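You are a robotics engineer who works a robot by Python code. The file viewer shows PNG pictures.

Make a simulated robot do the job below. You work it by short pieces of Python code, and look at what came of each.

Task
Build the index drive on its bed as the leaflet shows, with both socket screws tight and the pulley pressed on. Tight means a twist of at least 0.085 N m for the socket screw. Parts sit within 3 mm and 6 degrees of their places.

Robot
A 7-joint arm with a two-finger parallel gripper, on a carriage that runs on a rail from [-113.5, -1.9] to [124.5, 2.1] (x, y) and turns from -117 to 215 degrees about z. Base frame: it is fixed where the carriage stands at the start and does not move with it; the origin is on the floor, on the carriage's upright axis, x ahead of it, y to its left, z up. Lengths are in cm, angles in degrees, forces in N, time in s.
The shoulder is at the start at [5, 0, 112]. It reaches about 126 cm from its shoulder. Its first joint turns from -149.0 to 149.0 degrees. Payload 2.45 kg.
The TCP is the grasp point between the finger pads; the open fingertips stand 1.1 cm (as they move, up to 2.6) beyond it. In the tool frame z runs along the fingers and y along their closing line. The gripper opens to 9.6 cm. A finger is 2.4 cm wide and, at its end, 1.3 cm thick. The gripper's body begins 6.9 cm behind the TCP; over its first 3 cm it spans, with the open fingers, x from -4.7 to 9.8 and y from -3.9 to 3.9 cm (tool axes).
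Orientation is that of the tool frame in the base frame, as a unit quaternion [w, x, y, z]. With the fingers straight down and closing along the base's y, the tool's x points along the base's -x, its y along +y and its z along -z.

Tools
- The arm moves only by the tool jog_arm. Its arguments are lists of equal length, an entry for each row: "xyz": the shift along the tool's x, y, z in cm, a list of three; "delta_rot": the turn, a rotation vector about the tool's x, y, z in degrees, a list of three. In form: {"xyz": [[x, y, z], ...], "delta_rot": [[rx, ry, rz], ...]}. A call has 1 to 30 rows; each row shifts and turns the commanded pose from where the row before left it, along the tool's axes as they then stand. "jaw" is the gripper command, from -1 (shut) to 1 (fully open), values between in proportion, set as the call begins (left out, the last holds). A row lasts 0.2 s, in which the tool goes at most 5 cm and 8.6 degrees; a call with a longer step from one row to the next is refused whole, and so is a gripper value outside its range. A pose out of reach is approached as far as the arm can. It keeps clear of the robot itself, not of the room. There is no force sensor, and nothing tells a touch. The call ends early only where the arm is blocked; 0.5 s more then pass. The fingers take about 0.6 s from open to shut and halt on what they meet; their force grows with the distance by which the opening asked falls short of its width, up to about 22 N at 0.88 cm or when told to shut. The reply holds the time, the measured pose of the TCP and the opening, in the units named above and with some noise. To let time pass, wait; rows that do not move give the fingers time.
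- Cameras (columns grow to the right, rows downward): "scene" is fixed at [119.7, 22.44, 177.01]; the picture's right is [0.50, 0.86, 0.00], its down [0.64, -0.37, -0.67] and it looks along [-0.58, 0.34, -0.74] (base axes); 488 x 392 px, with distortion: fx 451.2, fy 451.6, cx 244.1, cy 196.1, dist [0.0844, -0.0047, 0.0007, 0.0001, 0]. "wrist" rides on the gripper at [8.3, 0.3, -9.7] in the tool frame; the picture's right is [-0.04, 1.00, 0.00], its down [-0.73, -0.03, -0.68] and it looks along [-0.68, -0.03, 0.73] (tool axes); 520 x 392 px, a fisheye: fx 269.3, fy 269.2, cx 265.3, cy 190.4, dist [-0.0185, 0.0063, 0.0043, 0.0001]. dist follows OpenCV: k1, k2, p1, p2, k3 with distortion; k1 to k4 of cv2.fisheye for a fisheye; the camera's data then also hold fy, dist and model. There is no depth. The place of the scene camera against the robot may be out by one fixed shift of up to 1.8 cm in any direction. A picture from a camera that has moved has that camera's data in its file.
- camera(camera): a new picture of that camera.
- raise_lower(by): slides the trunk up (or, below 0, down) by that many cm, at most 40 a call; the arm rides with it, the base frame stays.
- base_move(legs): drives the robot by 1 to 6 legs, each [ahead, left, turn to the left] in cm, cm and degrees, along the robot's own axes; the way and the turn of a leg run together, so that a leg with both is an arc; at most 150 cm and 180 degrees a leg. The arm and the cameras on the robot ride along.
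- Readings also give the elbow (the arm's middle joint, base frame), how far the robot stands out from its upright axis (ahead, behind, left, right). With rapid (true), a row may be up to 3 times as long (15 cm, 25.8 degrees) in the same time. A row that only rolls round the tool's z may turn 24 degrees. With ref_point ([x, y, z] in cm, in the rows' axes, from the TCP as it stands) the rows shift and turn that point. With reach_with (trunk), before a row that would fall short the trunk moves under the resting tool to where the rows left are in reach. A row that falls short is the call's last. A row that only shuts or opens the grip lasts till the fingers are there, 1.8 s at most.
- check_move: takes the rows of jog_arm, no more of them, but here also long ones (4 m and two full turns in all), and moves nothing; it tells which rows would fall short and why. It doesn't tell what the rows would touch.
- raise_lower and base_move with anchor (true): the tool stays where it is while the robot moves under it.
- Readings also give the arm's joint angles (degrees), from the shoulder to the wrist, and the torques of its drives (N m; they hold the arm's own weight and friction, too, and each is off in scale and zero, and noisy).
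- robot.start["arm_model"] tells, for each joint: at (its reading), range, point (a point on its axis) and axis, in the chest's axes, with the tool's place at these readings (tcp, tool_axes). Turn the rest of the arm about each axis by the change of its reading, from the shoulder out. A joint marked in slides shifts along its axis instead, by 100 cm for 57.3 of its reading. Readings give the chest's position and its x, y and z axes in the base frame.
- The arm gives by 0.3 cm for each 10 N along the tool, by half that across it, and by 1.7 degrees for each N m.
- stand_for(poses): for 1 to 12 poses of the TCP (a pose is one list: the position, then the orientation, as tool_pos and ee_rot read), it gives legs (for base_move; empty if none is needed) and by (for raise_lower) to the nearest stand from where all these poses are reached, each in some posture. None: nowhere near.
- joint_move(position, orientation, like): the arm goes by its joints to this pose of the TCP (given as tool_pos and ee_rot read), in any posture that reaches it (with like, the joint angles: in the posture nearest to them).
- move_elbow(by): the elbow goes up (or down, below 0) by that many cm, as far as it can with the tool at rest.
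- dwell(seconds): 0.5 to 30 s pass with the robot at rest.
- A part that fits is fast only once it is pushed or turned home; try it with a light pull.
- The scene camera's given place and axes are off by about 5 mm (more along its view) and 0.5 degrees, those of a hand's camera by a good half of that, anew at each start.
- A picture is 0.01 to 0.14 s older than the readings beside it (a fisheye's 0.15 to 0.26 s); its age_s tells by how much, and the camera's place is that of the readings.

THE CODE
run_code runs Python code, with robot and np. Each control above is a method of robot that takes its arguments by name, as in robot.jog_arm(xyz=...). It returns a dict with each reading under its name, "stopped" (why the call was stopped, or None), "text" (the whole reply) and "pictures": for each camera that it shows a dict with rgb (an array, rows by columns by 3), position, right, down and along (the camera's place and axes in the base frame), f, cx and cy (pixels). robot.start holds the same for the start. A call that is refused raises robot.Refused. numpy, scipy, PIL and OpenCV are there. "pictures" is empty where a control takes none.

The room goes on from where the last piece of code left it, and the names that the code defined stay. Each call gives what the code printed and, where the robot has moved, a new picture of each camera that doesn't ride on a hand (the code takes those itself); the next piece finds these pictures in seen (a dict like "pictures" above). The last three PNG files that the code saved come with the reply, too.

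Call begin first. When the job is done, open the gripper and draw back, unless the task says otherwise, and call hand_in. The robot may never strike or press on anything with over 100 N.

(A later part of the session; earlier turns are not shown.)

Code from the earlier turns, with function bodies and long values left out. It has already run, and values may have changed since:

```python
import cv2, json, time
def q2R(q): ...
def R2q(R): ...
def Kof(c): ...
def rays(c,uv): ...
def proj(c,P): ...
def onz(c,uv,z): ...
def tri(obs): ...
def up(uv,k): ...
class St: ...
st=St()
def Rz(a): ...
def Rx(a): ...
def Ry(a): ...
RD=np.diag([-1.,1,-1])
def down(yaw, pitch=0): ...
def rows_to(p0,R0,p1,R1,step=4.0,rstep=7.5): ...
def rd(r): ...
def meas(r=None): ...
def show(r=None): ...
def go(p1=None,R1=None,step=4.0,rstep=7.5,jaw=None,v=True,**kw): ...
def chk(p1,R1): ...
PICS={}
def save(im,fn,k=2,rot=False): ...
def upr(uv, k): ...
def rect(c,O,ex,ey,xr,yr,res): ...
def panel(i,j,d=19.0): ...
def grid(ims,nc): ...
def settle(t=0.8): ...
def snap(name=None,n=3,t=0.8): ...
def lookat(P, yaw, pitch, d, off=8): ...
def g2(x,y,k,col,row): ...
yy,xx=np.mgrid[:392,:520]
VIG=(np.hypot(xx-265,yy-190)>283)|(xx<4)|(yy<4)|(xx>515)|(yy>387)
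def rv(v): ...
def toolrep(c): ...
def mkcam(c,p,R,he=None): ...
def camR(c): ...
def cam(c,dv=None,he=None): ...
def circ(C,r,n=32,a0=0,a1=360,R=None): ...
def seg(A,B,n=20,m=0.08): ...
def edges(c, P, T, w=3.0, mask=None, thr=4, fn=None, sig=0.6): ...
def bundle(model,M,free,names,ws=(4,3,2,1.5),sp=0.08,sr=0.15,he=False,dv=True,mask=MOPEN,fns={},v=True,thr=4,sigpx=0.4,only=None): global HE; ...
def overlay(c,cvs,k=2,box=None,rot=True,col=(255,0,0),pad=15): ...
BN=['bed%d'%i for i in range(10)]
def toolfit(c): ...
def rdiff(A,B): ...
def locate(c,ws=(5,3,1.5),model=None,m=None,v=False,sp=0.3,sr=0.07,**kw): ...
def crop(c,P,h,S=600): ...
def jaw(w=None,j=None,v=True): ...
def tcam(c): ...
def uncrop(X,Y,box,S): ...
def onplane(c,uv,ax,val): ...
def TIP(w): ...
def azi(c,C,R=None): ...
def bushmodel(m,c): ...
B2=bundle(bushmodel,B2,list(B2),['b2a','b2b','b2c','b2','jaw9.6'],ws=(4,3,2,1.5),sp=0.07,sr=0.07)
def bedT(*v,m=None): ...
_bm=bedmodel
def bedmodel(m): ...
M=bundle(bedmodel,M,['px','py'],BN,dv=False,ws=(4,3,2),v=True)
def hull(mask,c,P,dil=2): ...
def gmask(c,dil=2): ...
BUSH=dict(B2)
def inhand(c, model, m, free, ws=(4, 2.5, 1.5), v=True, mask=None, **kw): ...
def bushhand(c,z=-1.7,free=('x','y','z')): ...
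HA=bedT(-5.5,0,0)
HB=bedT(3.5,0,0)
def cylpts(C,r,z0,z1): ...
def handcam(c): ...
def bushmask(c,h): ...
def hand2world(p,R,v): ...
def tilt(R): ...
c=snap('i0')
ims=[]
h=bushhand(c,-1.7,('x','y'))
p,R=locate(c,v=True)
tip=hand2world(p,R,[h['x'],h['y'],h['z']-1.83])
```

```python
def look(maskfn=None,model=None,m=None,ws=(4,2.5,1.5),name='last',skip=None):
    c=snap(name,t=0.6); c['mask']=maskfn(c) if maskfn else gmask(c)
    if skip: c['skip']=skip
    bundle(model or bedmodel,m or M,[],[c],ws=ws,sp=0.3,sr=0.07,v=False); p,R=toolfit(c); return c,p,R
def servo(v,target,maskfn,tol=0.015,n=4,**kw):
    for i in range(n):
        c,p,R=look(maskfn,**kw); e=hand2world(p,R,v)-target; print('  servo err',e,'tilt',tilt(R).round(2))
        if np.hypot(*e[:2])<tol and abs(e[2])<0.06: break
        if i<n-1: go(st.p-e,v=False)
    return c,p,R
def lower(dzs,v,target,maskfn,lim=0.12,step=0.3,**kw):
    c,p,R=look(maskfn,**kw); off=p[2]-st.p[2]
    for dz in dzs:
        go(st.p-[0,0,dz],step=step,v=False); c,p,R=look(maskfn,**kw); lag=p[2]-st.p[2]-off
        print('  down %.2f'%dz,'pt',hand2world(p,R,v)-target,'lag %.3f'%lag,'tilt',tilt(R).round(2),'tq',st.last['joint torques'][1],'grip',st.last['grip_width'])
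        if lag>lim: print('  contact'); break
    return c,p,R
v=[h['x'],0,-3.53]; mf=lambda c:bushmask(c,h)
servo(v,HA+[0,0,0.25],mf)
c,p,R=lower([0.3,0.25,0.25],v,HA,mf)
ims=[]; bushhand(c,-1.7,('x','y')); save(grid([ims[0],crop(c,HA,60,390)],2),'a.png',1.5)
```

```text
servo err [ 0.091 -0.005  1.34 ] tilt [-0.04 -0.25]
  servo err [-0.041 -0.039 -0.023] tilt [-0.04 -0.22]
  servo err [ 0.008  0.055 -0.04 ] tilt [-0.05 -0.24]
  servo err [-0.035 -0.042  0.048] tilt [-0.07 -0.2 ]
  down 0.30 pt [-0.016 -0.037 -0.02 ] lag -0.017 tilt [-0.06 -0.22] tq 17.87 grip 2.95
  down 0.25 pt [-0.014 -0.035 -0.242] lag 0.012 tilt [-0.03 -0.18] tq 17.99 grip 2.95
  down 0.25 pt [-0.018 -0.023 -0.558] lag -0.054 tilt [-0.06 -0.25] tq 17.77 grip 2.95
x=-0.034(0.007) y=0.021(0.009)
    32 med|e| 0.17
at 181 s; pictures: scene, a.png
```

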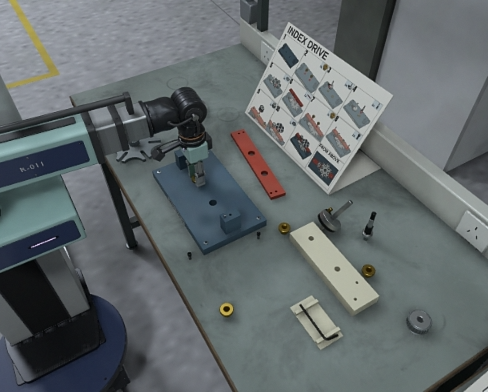

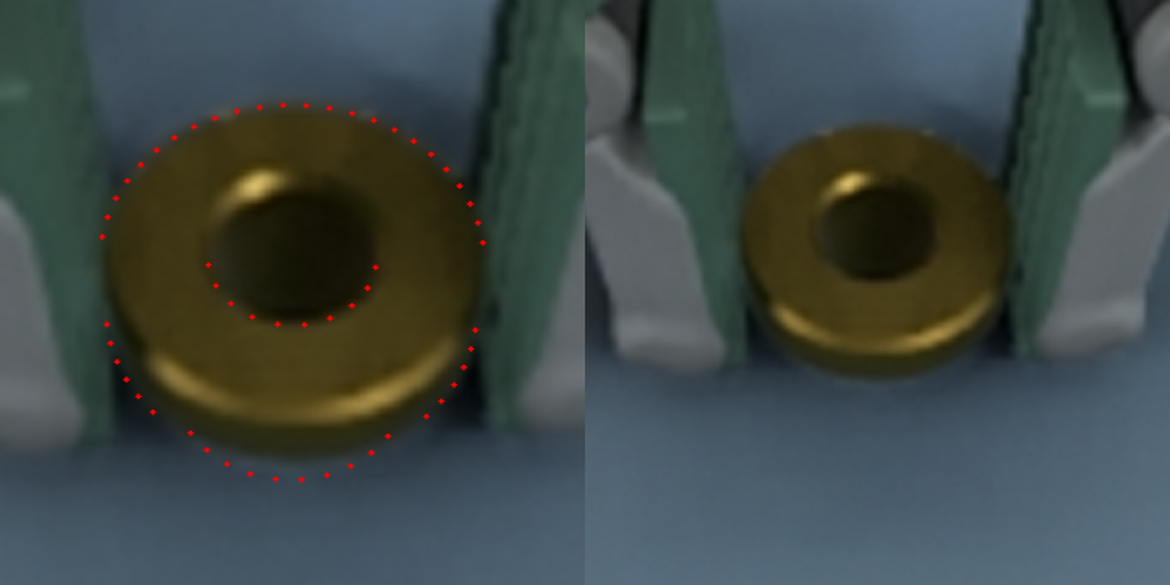

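```python
def servo(v,target,maskfn,tol=0.025,n=5,**kw):
    for i in range(n):
        c,p,R=look(maskfn,**kw); e=hand2world(p,R,v)-target; print('  servo err',e,'tilt',tilt(R).round(2))
        if np.hypot(*e[:2])<tol and abs(e[2])<0.1: break
        if i<n-1: go(st.p-np.where(np.abs(e)>0.15,e,0.55*e),v=False)
    return c,p,R
lower([0.27],v,HA,mf)
jaw(4.5)
go(st.p+[0,0,2.5],step=1.5,v=False)
def placedmask(c,L):
    m=gmask(c); cc=cam(c)
    for C,r,z0,z1 in L: hull(m,cc,cylpts(C,r,z0,z1),2)
    return m
OCC=[(HA,1.5,HA[2],HA[2]+1.0)]
c,p,R=look(lambda c:placedmask(c,OCC)); c['mask']=gmask(c); c['skip']=('bot',)
b=dict(BUSH); b.update(x=HA[0],y=HA[1],z=HA[2]+0.8); b=bundle(bushmodel,b,['z'],[c],dv=False); print('top above bed',b['z']-HA[2])
save(overlay(c,bushmodel(b,cam(c)),600,'auto'),'a.png',1)
```

```text
down 0.27 pt [-0.011 -0.02  -0.778] lag 0.048 tilt [-0.08 -0.21] tq 18.14 grip 2.95
grip 4.48 
z=88.074(0.013)
    41 med|e| 0.27 
top above bed 0.7557199872572653
at 185 s; pictures: scene, a.png
```

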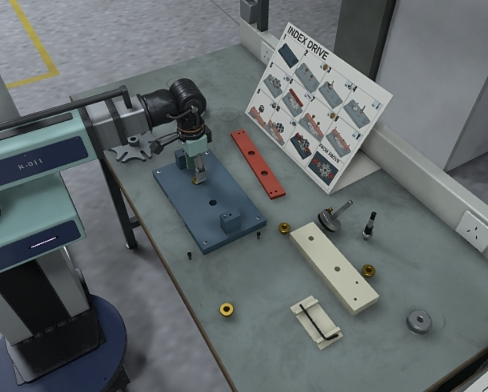

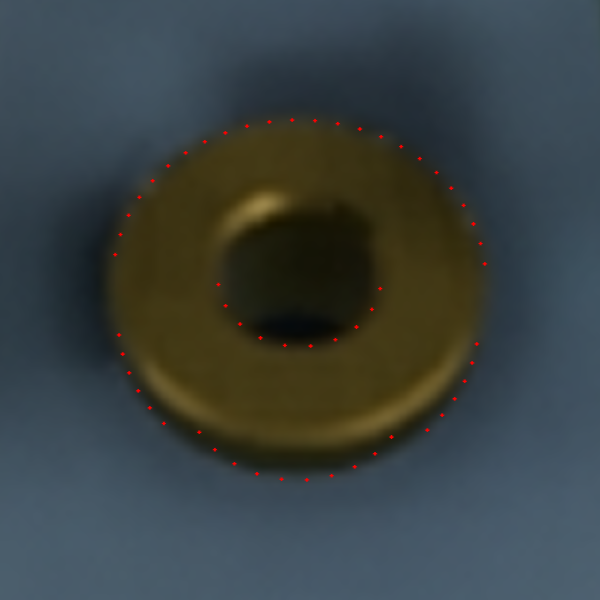

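```python
go([st.p[0],st.p[1],98.5],v=False)
jaw(5.0)
def gview(name,pp,yaw,pit=0,zs=98.5):
    if np.linalg.norm(np.array(pp[:2])-st.p[:2])>0.01 or np.linalg.norm(rdiff(down(yaw,pit),st.R))>0.01:
        z=max(zs,st.p[2]) if zs else st.p[2]
        if z>st.p[2]: go([st.p[0],st.p[1],z],v=False)
        go([pp[0],pp[1],max(z,pp[2])],down(yaw,pit),v=False)
    go(pp,v=False); c=snap(name); c['mask']=gmask(c); return c
gview('b3a',(63,62,97),90); gview('b3b',(60,66,97),10); gview('b1a',(71,43,91),0);gview('b1b',(76,39.5,91),90,zs=92)
def findbush(c,g):
    cc=cam(c); u=proj(cc,[g[0],g[1],86.6]); im=cc['img']; gold=((im[...,0]-im[...,2])/(im.sum(2)+10)>0.15)&(im[...,1]>0.6*im[...,0])&(np.hypot(xx-u[0],yy-u[1])<45)
    return onz(cc,[xx[gold].mean(),yy[gold].mean()],86.55)
BS={}; ims=[]
for nm,g,vs in [('b1',(76,43),['b1a','b1b','b1']),('b3',(63.5,66.3),['b3a','b3b','jaw9.6']),('b4',(84,76.5),['b4'])]:
    g=findbush(PICS[vs[0]],g); b=dict(BUSH); b.update(x=g[0],y=g[1]); print(nm,g)
    if nm=='b4': PICS['b4']['skip']=('bot',)
    for k in vs: PICS[k]['dv']=np.zeros(6)
    PICS['jaw9.6']['skip']=()
    b=bundle(bushmodel,b,['x','y','z','R','H','rb'] if len(vs)>1 else ['x','y','R','rb'],vs,sp=0.07,sr=0.07,dv=len(vs)>1); BS[nm]=b
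    ims+=[overlay(k,bushmodel(b,cam(k)),380,'auto') for k in vs]
save(grid(ims,4),'a.png',1)
```

```text
grip 5.01 
b1 [76.183 42.676 86.55 ]
x=76.347(0.058) y=42.628(0.048) z=86.846(0.092) R=1.461(0.010) H=1.814(0.024) rb=0.661(0.008)
   b1a 56 med|e| 0.13 [-0.032 -0.021 -0.002 -0.002  0.004 -0.002]
   b1b 53 med|e| 0.10 [ 0.045  0.072 -0.006  0.007 -0.003 -0.002]
   b1 46 med|e| 0.21 [-0.013 -0.051  0.009 -0.002  0.002 -0.001]
b3 [63.814 65.744 86.55 ]
x=63.768(0.045) y=65.774(0.059) z=87.092(0.093) R=1.351(0.010) H=1.974(0.029) rb=0.726(0.011)
   b3a 51 med|e| 0.18 [-0.024  0.027 -0.029  0.005  0.005  0.002]
   b3b 53 med|e| 0.17 [-0.009 -0.043 -0.037 -0.008  0.    -0.003]
   jaw9.6 55 med|e| 0.27 [ 0.033  0.016  0.066  0.021  0.003 -0.01 ]
b4 [83.586 75.832 86.55 ]
x=83.605(0.010) y=75.826(0.014) R=1.472(0.010) rb=0.661(0.015)
   b4 43 med|e| 0.21
at 206 s; pictures: scene, a.png
```

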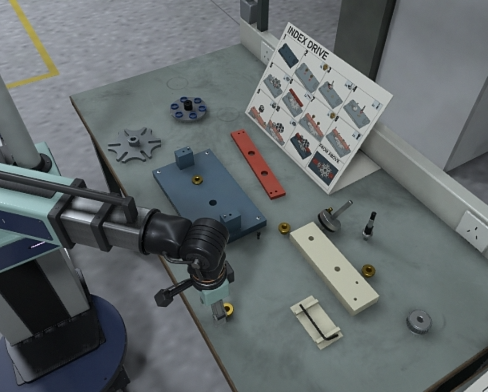

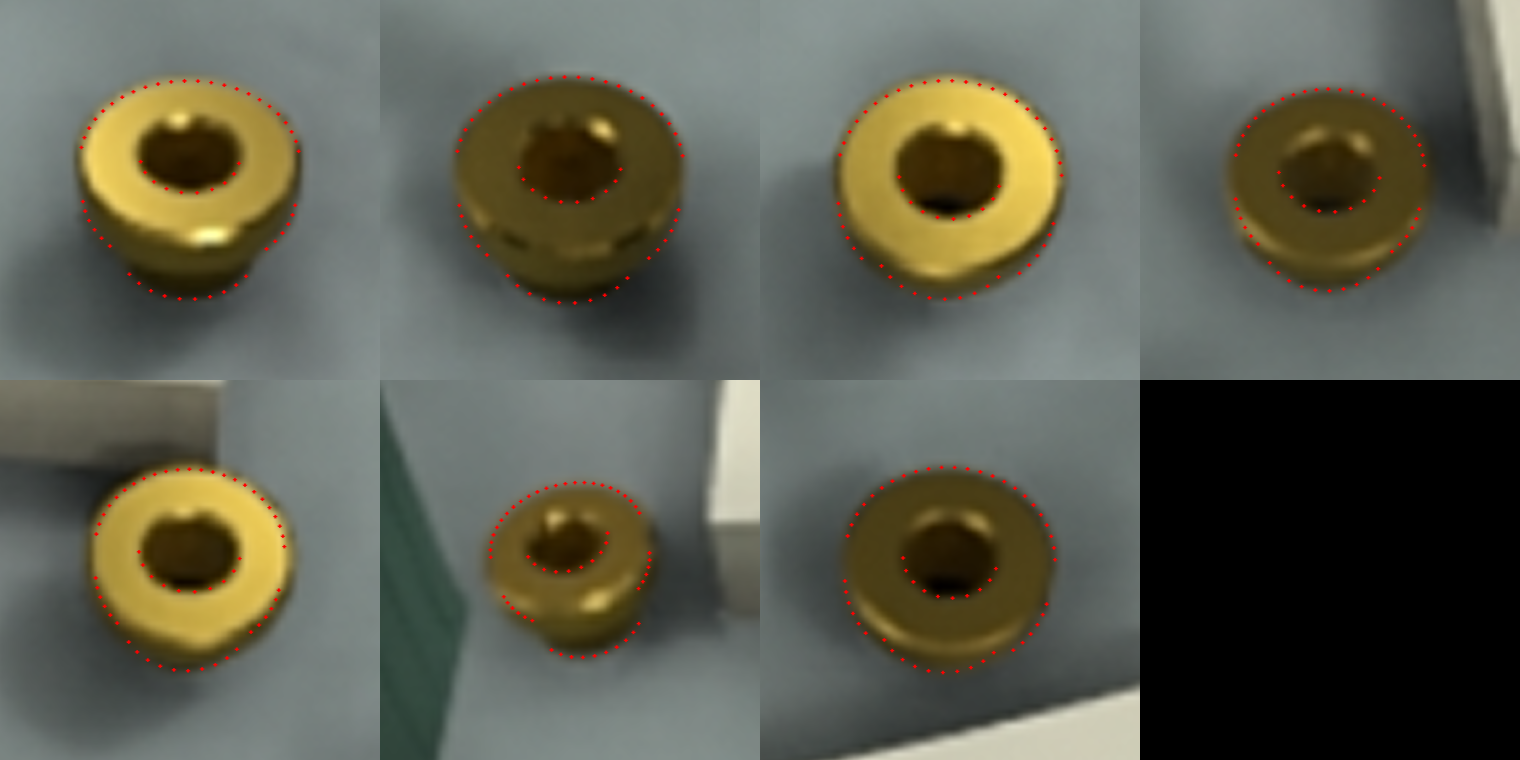

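```python
def pickbush(xy,yaw,zg=88.65,w=4.6,zs=98.5):
    global ims
    ims=[]; gview('g',(xy[0],xy[1],91.5),yaw,zs=zs); jaw(w,v=False); go([xy[0],xy[1],zg],step=1,v=False)
    h=bushhand(snap(),86.95-zg,('x','y'))
    if np.hypot(h['x'],h['y'])>0.05:
        go(st.p+0.8*st.R@RD@[h['x'],h['y'],0],v=False); h=bushhand(snap(),86.95-zg,('x','y'))
    jaw(3.5,v=False); jaw(j=-1); go(st.p+[0,0,1.5],step=0.75,v=False); h=bushhand(snap(),86.95-zg,('x','y')); return h
h=pickbush((76.33,42.63),90,zs=92); save(grid(ims,4),'a.png',1)
go([st.p[0],st.p[1],98.5],v=False); go([HB[0],HB[1],98.5],v=False); go([HB[0],HB[1],92.0],step=2)
def mf(c):
    m=bushmask(c,h)|placedmask(c,OCC); return m
v=[h['x'],0,-3.53]
c,p,R=servo(v,HB+[0,0,0.25],mf)
save(overlay(c,bedmodel(M),2),'b.png',1)
```

```text
x=-0.066(0.006) y=0.144(0.006)
    53 med|e| 0.21 
x=-0.030(0.006) y=0.004(0.006)
    53 med|e| 0.22 
grip 3.0 
x=-0.047(0.007) y=-0.005(0.007)
    42 med|e| 0.32 
t 221.3 pos [48.19 53.85 91.95] err [ 0.127  0.05  -0.05 ] rerr [0. 0. 0.] grip 3.0 J [-76.5, 91.7, 2.6, 2.6, 0.0, -91.6, -13.4]  
  servo err [0.053 0.068 0.822] tilt [ 0.04 -0.04]
  servo err [ 0.047  0.006 -0.025] tilt [0.08 0.04]
  servo err [ 0.047  0.009 -0.021] tilt [0.09 0.04]
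  servo err [ 0.046  0.008 -0.02 ] tilt [0.08 0.04]
  servo err [-0.112 -0.041 -0.028] tilt [ 0.07 -0.02]
at 226 s; pictures: scene, a.png, b.png
```

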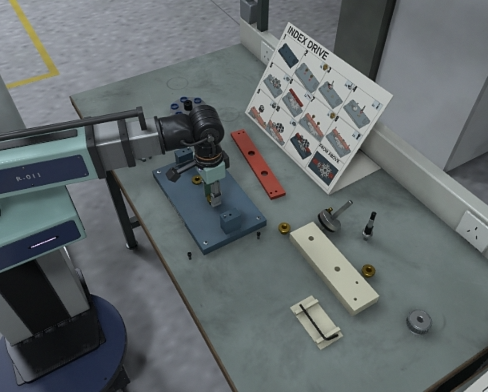

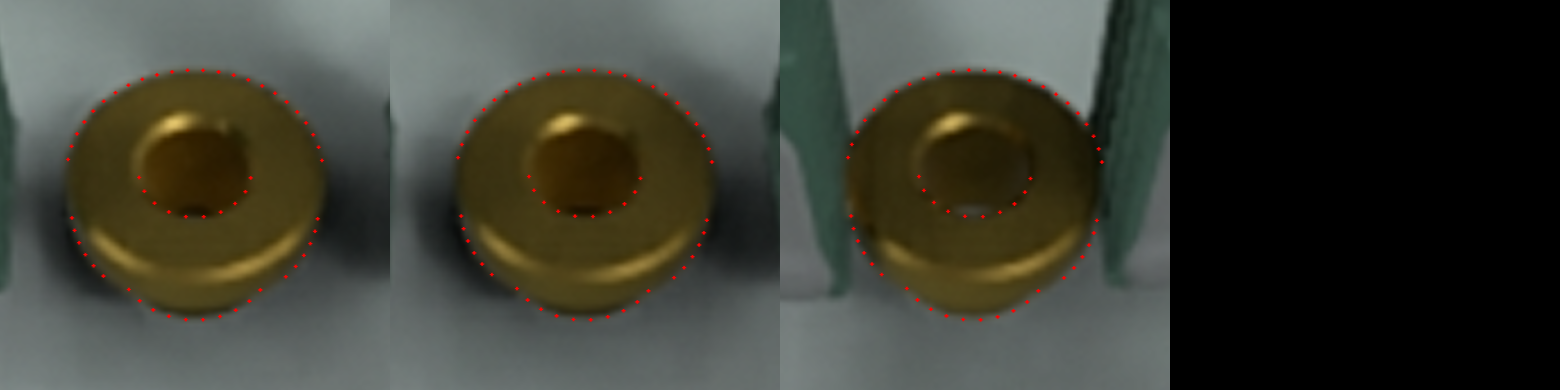

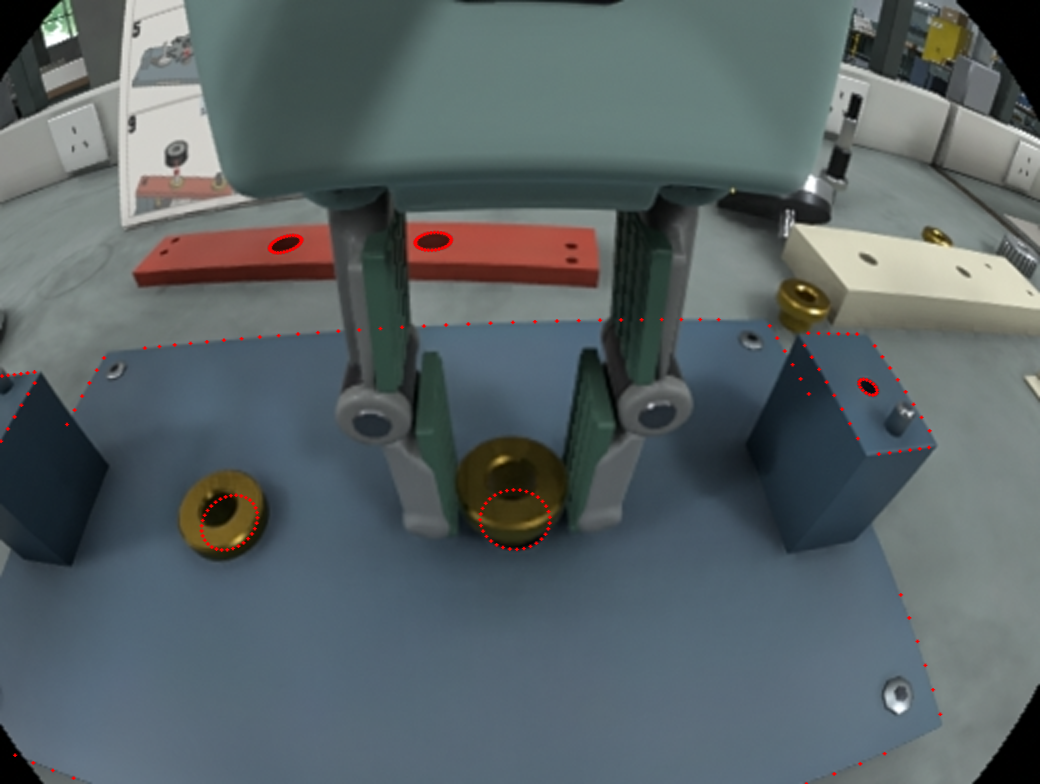

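```python
def path(pts,step=4.0,R=None,**kw):
    # several waypoints in one call, orientation fixed; a point given as an int means so many rows of rest
    X=[];D=[];p=st.p.copy()
    for q in pts:
        if isinstance(q,int): X+=[[0,0,0]]*q; D+=[[0,0,0]]*q; continue
        x,d=rows_to(p,st.R,np.array(q,float),st.R,step); X+=x; D+=d; p=np.array(q,float)
    r=rd(robot.jog_arm(xyz=X,delta_rot=D,**kw))
    if r['stopped']: print('STOPPED',r['text']); st.p,st.R=meas(r)
    else: st.p=p
    return r
go(st.p+[0,0,0.5],v=False); P0=st.p.copy()
for off in ([0.4,0.4,0.5],[-0.4,-0.4,0.5]):
    for d in ([0,0,0],[0,0,0],[0.03,0,0],[0.06,0,0],[0.06,0.03,0],[0.06,0.06,0]):
        path([P0+d+off,1,P0+d],step=0.3); c,p,R=look(mf); print(off,d,p-st.p,tilt(R).round(2))
```

```text
[0.4, 0.4, 0.5] [0, 0, 0] [ 0.111  0.079 -0.113] [ 0.09 -0.02]
[0.4, 0.4, 0.5] [0, 0, 0] [-0.025  0.038 -0.075] [ 0.03 -0.08]
[0.4, 0.4, 0.5] [0.03, 0, 0] [ 0.05   0.009 -0.094] [ 0.08 -0.04]
[0.4, 0.4, 0.5] [0.06, 0, 0] [ 0.017  0.028 -0.094] [ 0.08 -0.04]
[0.4, 0.4, 0.5] [0.06, 0.03, 0] [ 0.039  0.068 -0.117] [ 0.06 -0.04]
[0.4, 0.4, 0.5] [0.06, 0.06, 0] [ 0.062  0.025 -0.135] [ 0.06 -0.02]
[-0.4, -0.4, 0.5] [0, 0, 0] [ 0.05   0.091 -0.087] [ 0.05 -0.03]
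[-0.4, -0.4, 0.5] [0, 0, 0] [ 0.039  0.086 -0.133] [ 0.08 -0.04]
[-0.4, -0.4, 0.5] [0.03, 0, 0] [-0.005  0.089 -0.11 ] [ 0.08 -0.03]
[-0.4, -0.4, 0.5] [0.06, 0, 0] [ 0.023  0.093 -0.057] [ 0.06 -0.04]
[-0.4, -0.4, 0.5] [0.06, 0.03, 0] [ 0.057  0.051 -0.135] [ 0.05 -0.03]
[-0.4, -0.4, 0.5] [0.06, 0.06, 0] [ 0.008  0.058 -0.124] [ 0.06 -0.04]
at 256 s; pictures: scene
```

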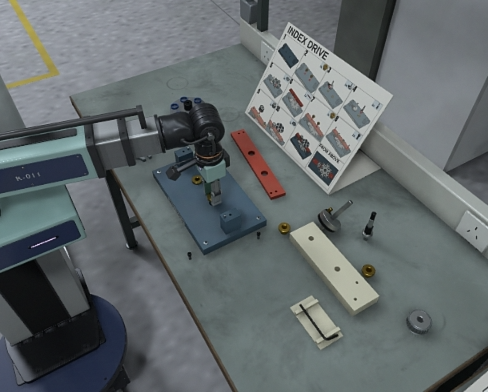

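```python
def servo(v,target,maskfn,tol=0.035,n=8,**kw):
    offs=[]
    for i in range(n):
        c,p,R=look(maskfn,**kw); q=hand2world(p,R,v); e=q-target; print('  servo err',e,'tilt',tilt(R).round(2))
        if np.hypot(*e[:2])<tol and abs(e[2])<0.12: break
        offs.append(q-st.p)
        if i<n-1:
            t=target-np.mean(offs[-4:],0)
            if np.linalg.norm(t-st.p)<0.15 : path([t-np.r_[e[:2]/np.hypot(*e[:2])*0.15*(-1)**i,-0.25],t],step=0.3)
            else: go(t,step=1.0,v=False)
    return c,p,R
servo(v,HB+[0,0,0.25],mf)
c,p,R=lower([0.3,0.25,0.25],v,HB,mf)
ims=[]; bushhand(c,-1.7,('x','y')); save(grid([ims[0],crop(c,HB,60,390)],2),'a.png',1.5)
```

```text
servo err [-0.037  0.027  0.495] tilt [ 0.05 -0.03]
  servo err [ 0.056 -0.02   0.034] tilt [0.07 0.01]
  servo err [0.037 0.004 0.004] tilt [ 0.07 -0.  ]
  servo err [-0.069 -0.02   0.033] tilt [ 0.05 -0.01]
  servo err [-0.066 -0.012 -0.001] tilt [ 0.05 -0.01]
  servo err [ 0.042  0.026 -0.04 ] tilt [0.04 0.01]
  servo err [ 0.019 -0.006  0.001] tilt [0.03 0.02]
  down 0.30 pt [-0.002 -0.044 -0.046] lag 0.002 tilt [ 0.02 -0.06] tq 19.38 grip 3.0
  down 0.25 pt [ 0.011 -0.038 -0.27 ] lag 0.027 tilt [ 0.04 -0.02] tq 18.6 grip 3.0
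  down 0.25 pt [ 0.018 -0.035 -0.49 ] lag 0.058 tilt [0.04 0.  ] tq 18.94 grip 3.0
x=-0.050(0.007) y=0.010(0.009)
    34 med|e| 0.18
at 269 s; pictures: scene, a.png
```

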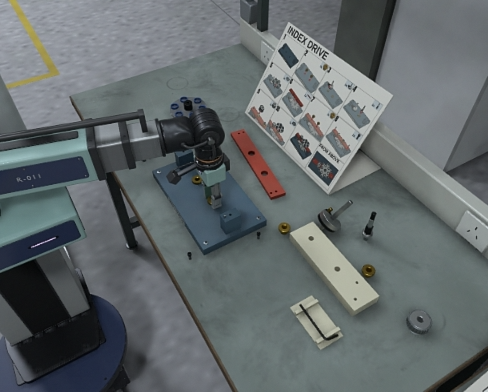

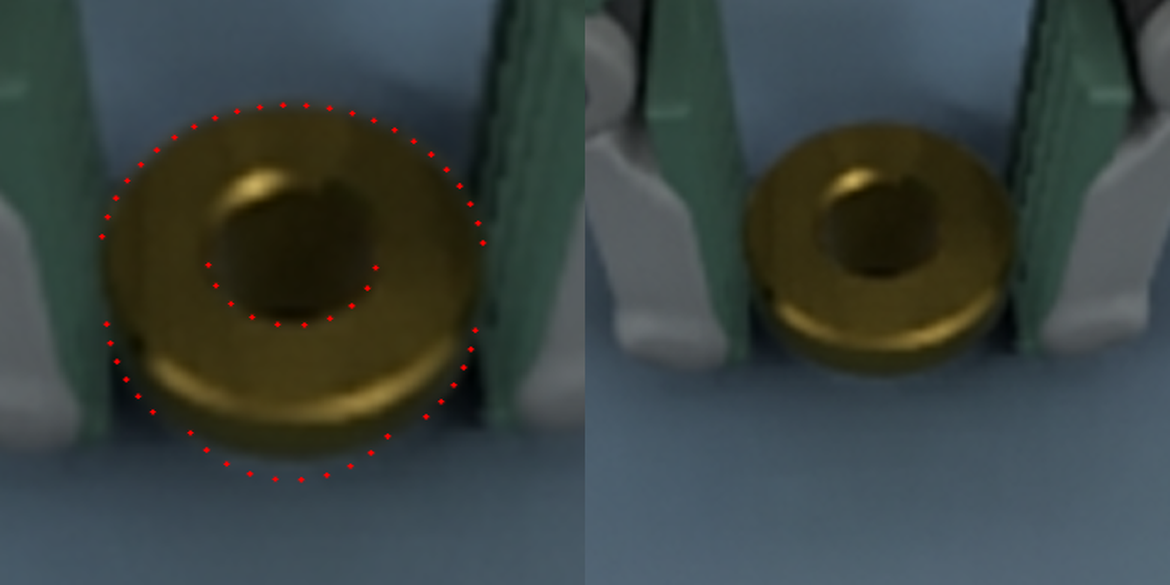

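```python
lower([0.3],v,HB,mf)
jaw(4.5); go(st.p+[0,0,2.5],step=1.5,v=False)
OCC=[(HA,1.5,HA[2],HA[2]+1.0),(HB,1.5,HB[2],HB[2]+1.0)]
c,p,R=look(lambda c:placedmask(c,OCC)); c['mask']=gmask(c); c['skip']=('bot',)
b=dict(BUSH); b.update(x=HB[0],y=HB[1],z=HB[2]+0.8); b=bundle(bushmodel,b,['z'],[c],dv=False); print('top above bed',b['z']-HB[2])
ims=[overlay(c,bushmodel(b,cam(c)),520,'auto')]
go([st.p[0],st.p[1],99],v=False); jaw(9.6)
for nm,pp,yaw,pit,zs in [('cr4',(58,72,97),30,10,99),('cr5',(70,71,95),90,10,99),('cr6',(84,82,98),180,10,102)]:
    c=gview(nm,pp,yaw,pit,zs); ims.append(crop(c,(70,80,89),100,520))
save(grid(ims,2),'a.png',1.4)
```

```text
down 0.30 pt [ 0.012 -0.041 -0.807] lag -0.017 tilt [ 0.04 -0.02] tq 18.31 grip 3.0
grip 4.52 
z=88.113(0.013)
    41 med|e| 0.30 
top above bed 0.7943315696014821
grip 9.6
at 289 s; pictures: scene, a.png
```

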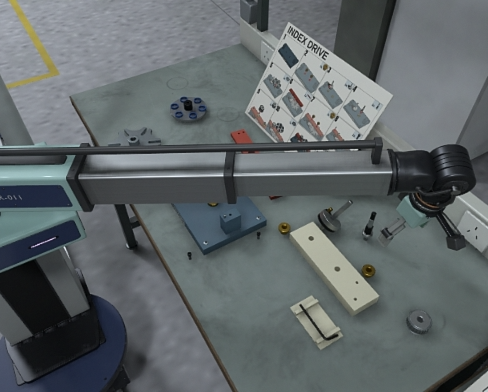

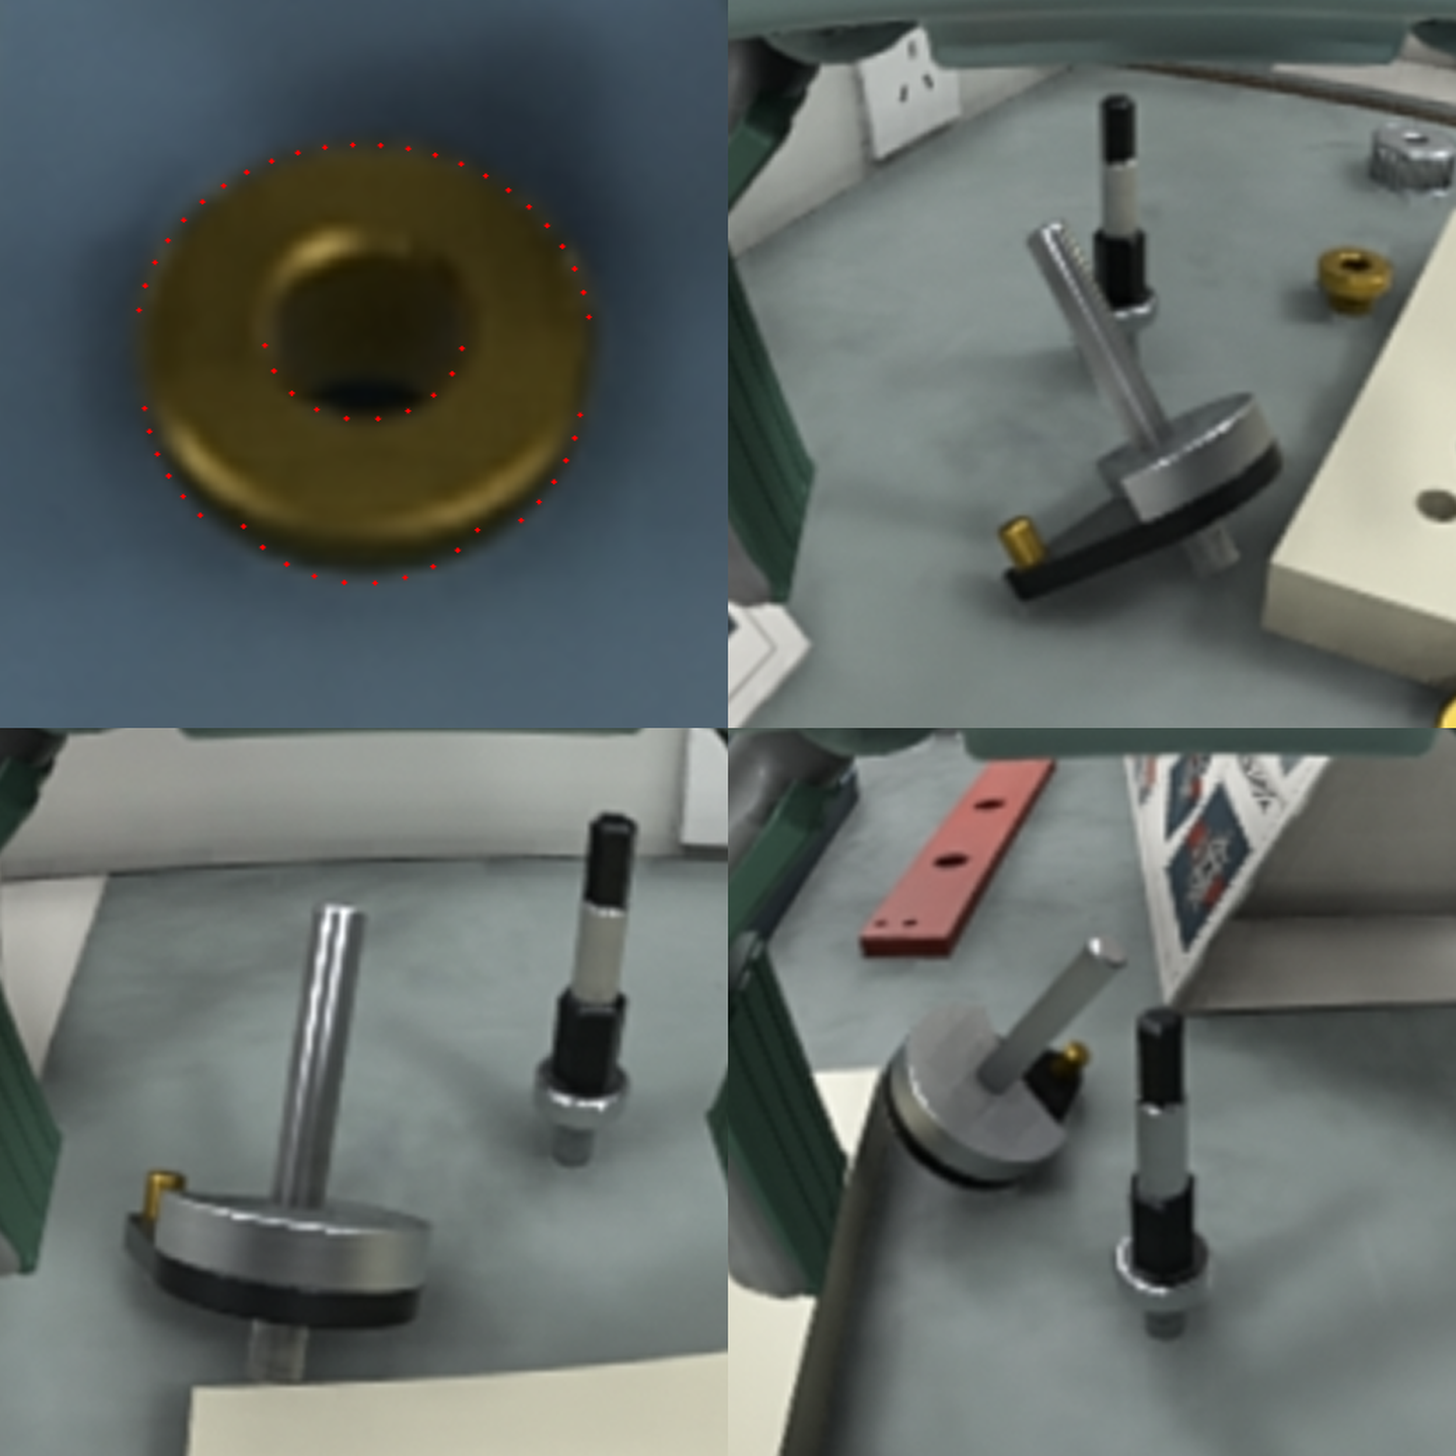

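```python
def cp(k,P,h,S,X,Y):
    cc=cam(k); u=proj(cc,np.array(P,float)); return (cc,uncrop(X,Y,(u[0],u[1],h),S))
a=lambda k,X,Y:cp(k,(70,79,88),110,760,X,Y); b_=lambda k,X,Y:cp(k,(70,80,89),100,728,X,Y)
top,e=tri([a('cr0',362,200),a('cr1',298,245),a('cr2',450,221),a('cr3',312,248),b_('cr4',315,231),b_('cr6',378,223)]);print(top,e)
base,e=tri([a('cr0',326,434),a('cr1',423,450),a('cr2',268,365),a('cr3',307,459),b_('cr6',266,351)]);print(base,e)
pin,e=tri([a('cr0',203,392),a('cr1',277,541),a('cr2',277,244),a('cr3',201,371),b_('cr4',287,526),b_('cr6',348,325)]);print(pin,e)
stop,e=tri([a('cr0',601,117),a('cr1',381,20),a('cr2',731,378),a('cr3',619,152),b_('cr6',433,290)]);print('shaft top',stop,e)
ax=(top-base)/np.linalg.norm(top-base); print(ax,np.linalg.norm(top-base),np.degrees(np.arccos(ax[2])))
def frame(m): return rv([m['rx'],m['ry'],0])@Rz(m.get('rz',0))
def sil(c,O,R,r,z0,z1,n=12,m=0.05):
    out=[]
    d=R.T@(c['position']-O); a=np.arctan2(d[1],d[0]); b=np.arccos(min(1,r/np.hypot(d[0],d[1])))
    for s in(1,-1):
        e=np.array([np.cos(a+s*b),np.sin(a+s*b),0])*r; A,B=O+R@(e+[0,0,z0]),O+R@(e+[0,0,z1])
        out.append(seg(A,B,n,m) if s>0 else seg(B,A,n,m))
    return np.vstack([o[0] for o in out]),np.vstack([o[1] for o in out])
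def arc(c,O,R,r,z,a0,a1,n=12):
    a=azi(c,O,R); return circ(O+R@[0,0,z],r,n,a+a0,a+a1,R)
def crankmodel(m,c):
    R=frame(m); O=np.array([m['x'],m['y'],m['z']])  # O: top of shaft
    cv=dict(sh=sil(c,O,R,m['r'],-m['L']+2.6,-0.15,14),top=arc(c,O,R,m['r']-0.03,-0.03,120,240,8),
      d1=arc(c,O,R,m['R'],-m['L']-m['t1'],-60,60,14),d2=arc(c,O,R,m['R'],-m['L']-m['t2'],-60,60,14),
      d0=circ(O+R@[0,0,-m['L']],m['R'],30,70,290,R))
    P=O+R@[m['pr'],0,0]; cv['pin']=sil(c,P,R,m['rp'],-m['pz']-0.7,-m['pz']-0.1,4); cv['pint']=arc(c,P,R,m['rp']-0.02,-m['pz']-0.02,120,240,5)
    cv['stub']=sil(c,O,R,m['r'],-m['H']+0.15,-m['H']+0.7,4); cv['stubb']=arc(c,O,R,m['r']-0.03,-m['H']+0.03,-50,50,5)
    return cv
rvv=np.cross([0,0,1],ax); rvv=rvv/np.linalg.norm(rvv)*np.degrees(np.arccos(ax[2])); d=rv(rvv).T@(pin-top); print(d)
CR=dict(x=top[0],y=top[1],z=top[2],rx=rvv[0],ry=rvv[1],rz=np.degrees(np.arctan2(d[1],d[0])),r=0.5,L=np.linalg.norm(top-base),R=2.7,t1=1.0,t2=1.6,pr=np.hypot(d[0],d[1]),pz=-d[2],rp=0.4,H=np.linalg.norm(top-base)+3.8)
CN=['cr0','cr1','cr2','cr3','cr4','cr5','cr6']
save(grid([overlay(k,crankmodel(CR,cam(k)),390,'auto') for k in CN],4),'a.png',1)
```

```text
[69.366 80.734 93.455] [0.27, 1.32, 1.81, 1.23, 2.39, 1.38]
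[68.362 76.851 88.518] [0.77, 0.57, 0.48, 1.33, 0.88]
[64.854 79.308 87.001] [0.67, 0.66, 0.58, 0.38, 1.6, 0.9]
shaft top [75.654 81.979 95.135] [0.16, 0.68, 0.83, 1.51, 0.67]
[0.158 0.61  0.776] 6.3604697816792 39.08957042948927
[-3.353  3.058 -6.591]
at 289 s; pictures: a.png
```

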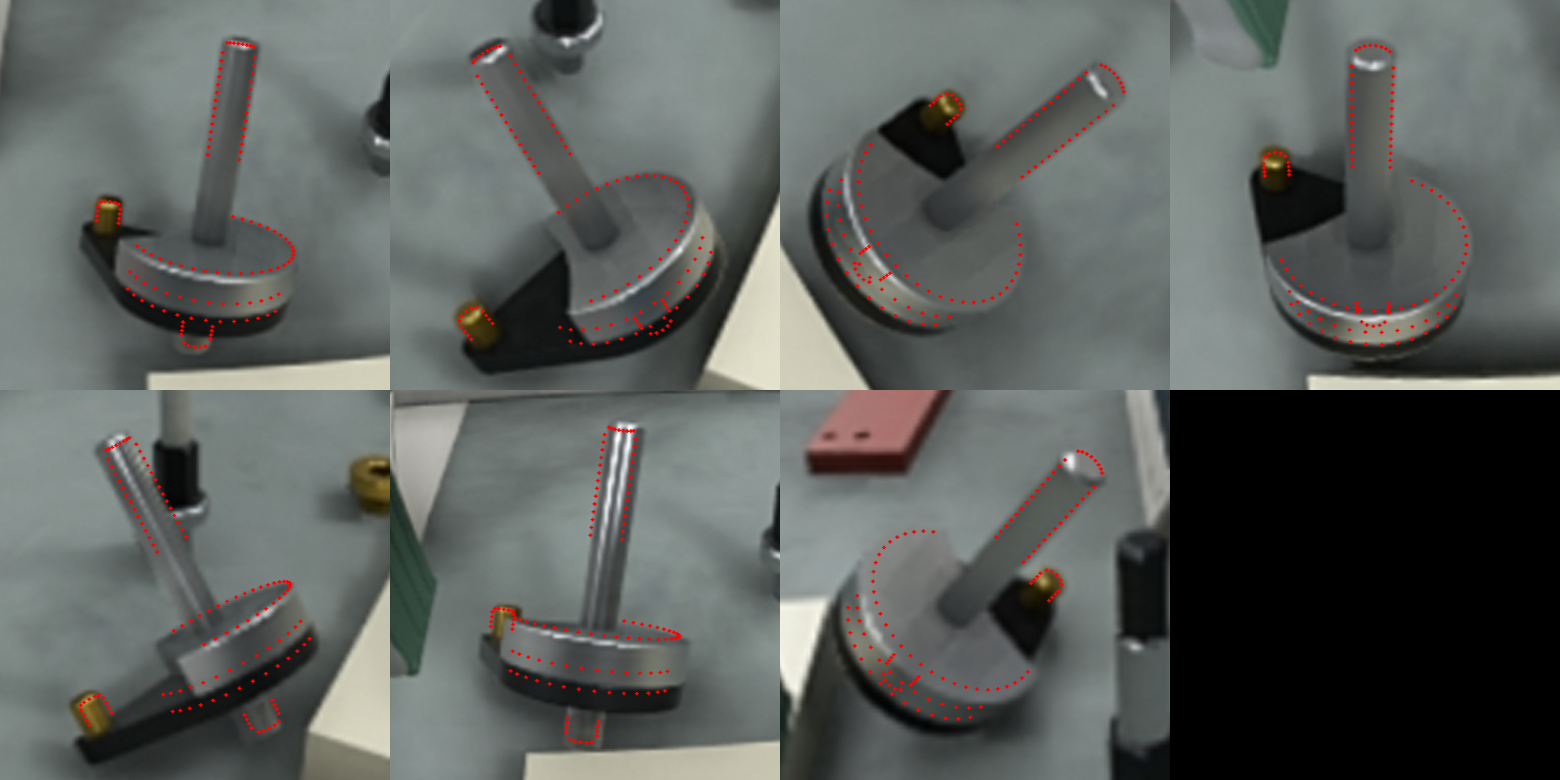

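```python
CR.update(r=0.6,R=2.95,t1=1.2,t2=2.0,H=CR['H']+0.3,rp=0.45)
for k,sk in dict(cr0=('stub',),cr1=('stub','stubb','d1'),cr2=('stub','stubb'),cr3=('stub','stubb'),cr4=('d1','d0'),cr5=('pin','stubb','d0'),cr6=('stub','stubb')).items(): PICS[k]['skip']=sk; PICS[k]['dv']=np.zeros(6)
CR=bundle(crankmodel,CR,list(CR),CN,ws=(3,2,1.5,1.2),sp=0.07,sr=0.07,thr=3)
save(grid([overlay(k,crankmodel(CR,cam(k)),390,'auto') for k in CN],4),'a.png',1)
print(frame(CR))
```

```text
x=69.413(0.029) y=80.798(0.035) z=93.533(0.040) rx=-36.878(0.112) ry=10.631(0.084) rz=137.197(0.187) r=0.581(0.003) L=6.665(0.017) R=2.998(0.009) t1=1.147(0.011) t2=1.873(0.012) pr=4.437(0.016) pz=6.675(0.022) rp=0.496(0.007) H=10.627(0.034)
   cr0 106 med|e| 0.13 [ 0.007 -0.008 -0.037 -0.03  -0.002 -0.005]
   cr1 81 med|e| 0.13 [-0.058 -0.007 -0.051 -0.004  0.016 -0.014]
   cr2 94 med|e| 0.10 [ 0.047  0.029  0.104 -0.017 -0.024  0.018]
   cr3 87 med|e| 0.15 [ 0.056 -0.023 -0.029  0.002 -0.004  0.007]
   cr4 59 med|e| 0.20 [ 0.109 -0.119 -0.029 -0.012  0.017 -0.052]
   cr5 73 med|e| 0.18 [-0.163  0.036 -0.008 -0.007  0.006  0.027]
   cr6 96 med|e| 0.21 [ 0.002  0.091  0.051  0.059  0.002 -0.016]
[[-0.761 -0.626  0.172]
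 [ 0.586 -0.548  0.597]
 [-0.279  0.555  0.784]]
at 289 s; pictures: a.png
```

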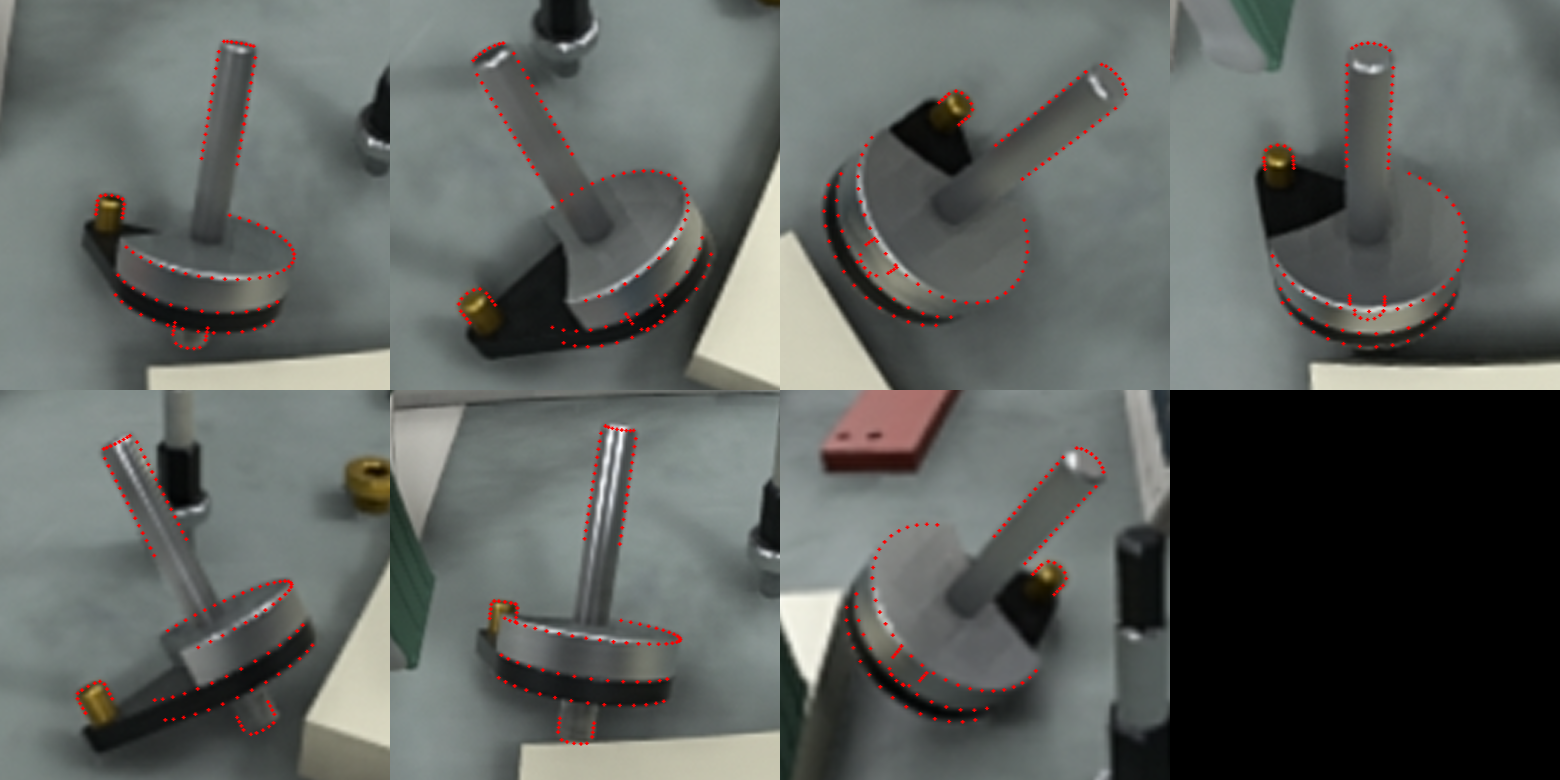

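```python
RCk=frame(CR); axc=RCk[:,2]; azc=np.degrees(np.arctan2(axc[1],axc[0])); tl=np.degrees(np.arccos(axc[2])); print(azc,tl)
Rg=down(azc,-15); G=np.array([CR['x'],CR['y'],CR['z']])-2.2*axc; Pg=G-Rg[:,2]*1.0; print(Pg)
go([st.p[0],st.p[1],106],v=False); jaw(3.5)
go([72,80,106],down(120),v=False); go(Pg-Rg[:,2]*10,Rg); chk(Pg,Rg)
go(Pg-Rg[:,2]*4.5,step=2)
def tohand(m,p,R):
    # part pose (x,y,z,rx,ry,rz) from the world to the hand frame
    H=R@RD; O=H.T@(np.array([m['x'],m['y'],m['z']])-p); return setpose(m,O,H.T@frame(m))
def setpose(m,O,Rm):
    m=dict(m); a=Rm[:,2]; v=np.cross([0,0,1],a); n=np.linalg.norm(v); v=v/n*np.degrees(np.arctan2(n,a[2])) if n>1e-9 else v
    Q=rv(v).T@Rm; m.update(x=O[0],y=O[1],z=O[2],rx=v[0],ry=v[1],rz=np.degrees(np.arctan2(Q[1,0],Q[0,0]))); return m
def toworld(m,p,R):
    H=R@RD; return setpose(m,p+H@[m['x'],m['y'],m['z']],H@frame(m))
def pos(m): return np.array([m['x'],m['y'],m['z']])
c=snap('ck0'); c['mask']=gmask(c); c['skip']=('stub','stubb')
m=bundle(crankmodel,CR,[],[c],sp=0.1,sr=0.07,thr=3); p,R=toolfit(c); print(p-st.p,rdiff(R,st.R))
save(overlay(c,crankmodel(m,cam(c)),900,(260,170,130)),'a.png',1)
```

```text
73.91942536471413 38.37979995731198
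[69.106 79.734 92.775]
grip 3.47 
t 295.6 pos [ 69.88  82.16 102.38] err [ 0.057 -0.061 -0.054] rerr [-0.33 -0.42  0.07] grip 3.47 J [-67.5, 96.9, 14.0, 14.0, -2.2, -112.0, -6.8]  
every row is in reach
t 296.8 pos [69.55 80.83 97.06] err [ 0.121 -0.023 -0.061] rerr [-0.3  -0.27  0.05] grip 3.47 J [-67.4, 93.7, 13.5, 13.5, -2.1, -108.8, -6.9]  

    84 med|e| 0.18 [-0.013 -0.138 -0.064  0.01   0.072 -0.054]
[ 0.02  -0.034 -0.097] [-0.284 -0.131  0.013]
at 298 s; pictures: scene, a.png
```

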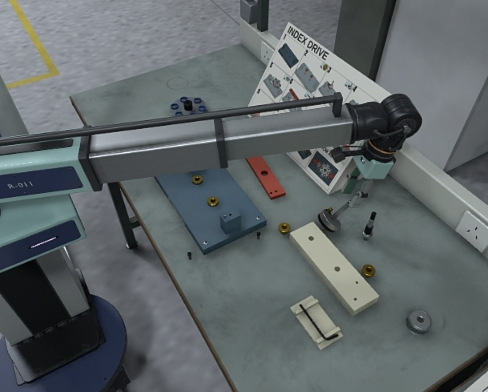

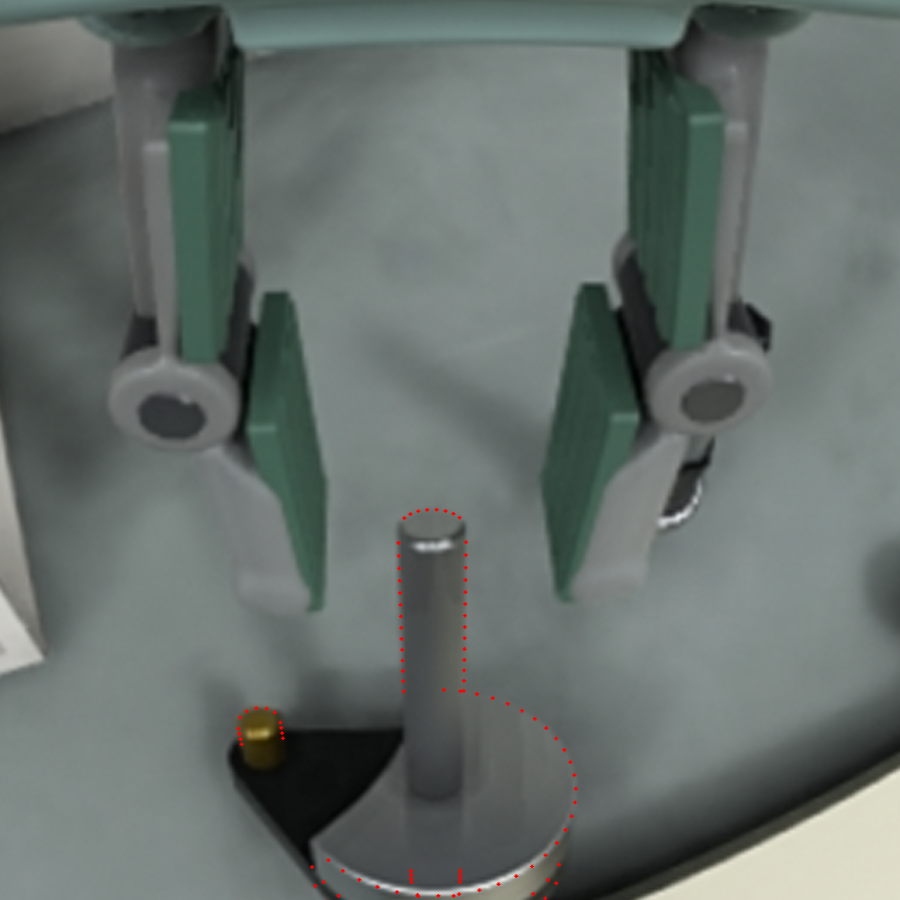

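```python
jaw(2.6); go(Pg,step=1.5)
c=snap('ck1'); c['mask']=gmask(c,1); c['skip']=('stub','stubb')
bundle(crankmodel,CR,[],[c],sp=0.1,sr=0.07,thr=3); p,R=toolfit(c); print(p-st.p,rdiff(R,st.R))
h0=tohand(CR,p,R); P6=['x','y','z','rx','ry','rz']; print({k:round(h0[k],3) for k in P6})
ims=[]
def partinhand(model,h,free=P6,name='ih',ws=(3,2,1.2),skip=(),S=520,c=None,thr=3):
    c=c or snap(name); c['skip']=skip; h,d=inhand(c,model,h,free,ws=ws,thr=thr); ims.append(overlay(d,model(h,cam(d)),S,'auto')); return h
SK=('stub','stubb')
h1=partinhand(crankmodel,h0,skip=SK,c=c)
jaw(1.6); jaw(j=-1); h2=partinhand(crankmodel,h0,skip=SK)
go(st.p+[0,0.5,1.5],step=0.5); h3=partinhand(crankmodel,h2,skip=SK)
save(grid(ims,3),'a.png',1)
```

```text
grip 2.53 
t 299.8 pos [69.11 79.72 92.94] err [ 0.004 -0.014  0.165] rerr [-0.3  -0.27  0.05] grip 2.53 J [-67.4, 91.1, 13.1, 13.1, -2.1, -106.2, -6.8]  

    89 med|e| 0.20 [-0.104 -0.025 -0.12   0.028  0.109 -0.064]
[ 0.004 -0.001 -0.065] [-0.302 -0.227 -0.057]
{'x': np.float64(0.852), 'y': np.float64(0.001), 'z': np.float64(1.086), 'rx': np.float64(0.207), 'ry': np.float64(23.152), 'rz': np.float64(63.468)}
x=0.814(0.023) y=0.018(0.006) z=1.118(0.020) rx=-0.095(0.077) ry=22.783(0.220) rz=63.606(0.248)
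    93 med|e| 0.14 
grip 1.55 
grip 1.19 
x=0.835(0.026) y=0.010(0.024) z=1.096(0.024) rx=-0.113(0.197) ry=22.945(0.248) rz=63.494(0.256)
    63 med|e| 0.13 
t 305.3 pos [69.13 80.27 94.07] err [ 0.024  0.036 -0.205] rerr [-0.21 -0.2   0.04] grip 1.19 J [-67.4, 92.0, 13.3, 13.3, -2.1, -106.9, -6.8]  
x=0.256(0.054) y=1.453(0.030) z=2.130(0.075) rx=-8.458(0.334) ry=23.998(0.632) rz=53.627(0.526)
    21 med|e| 0.40
at 306 s; pictures: scene, a.png
```

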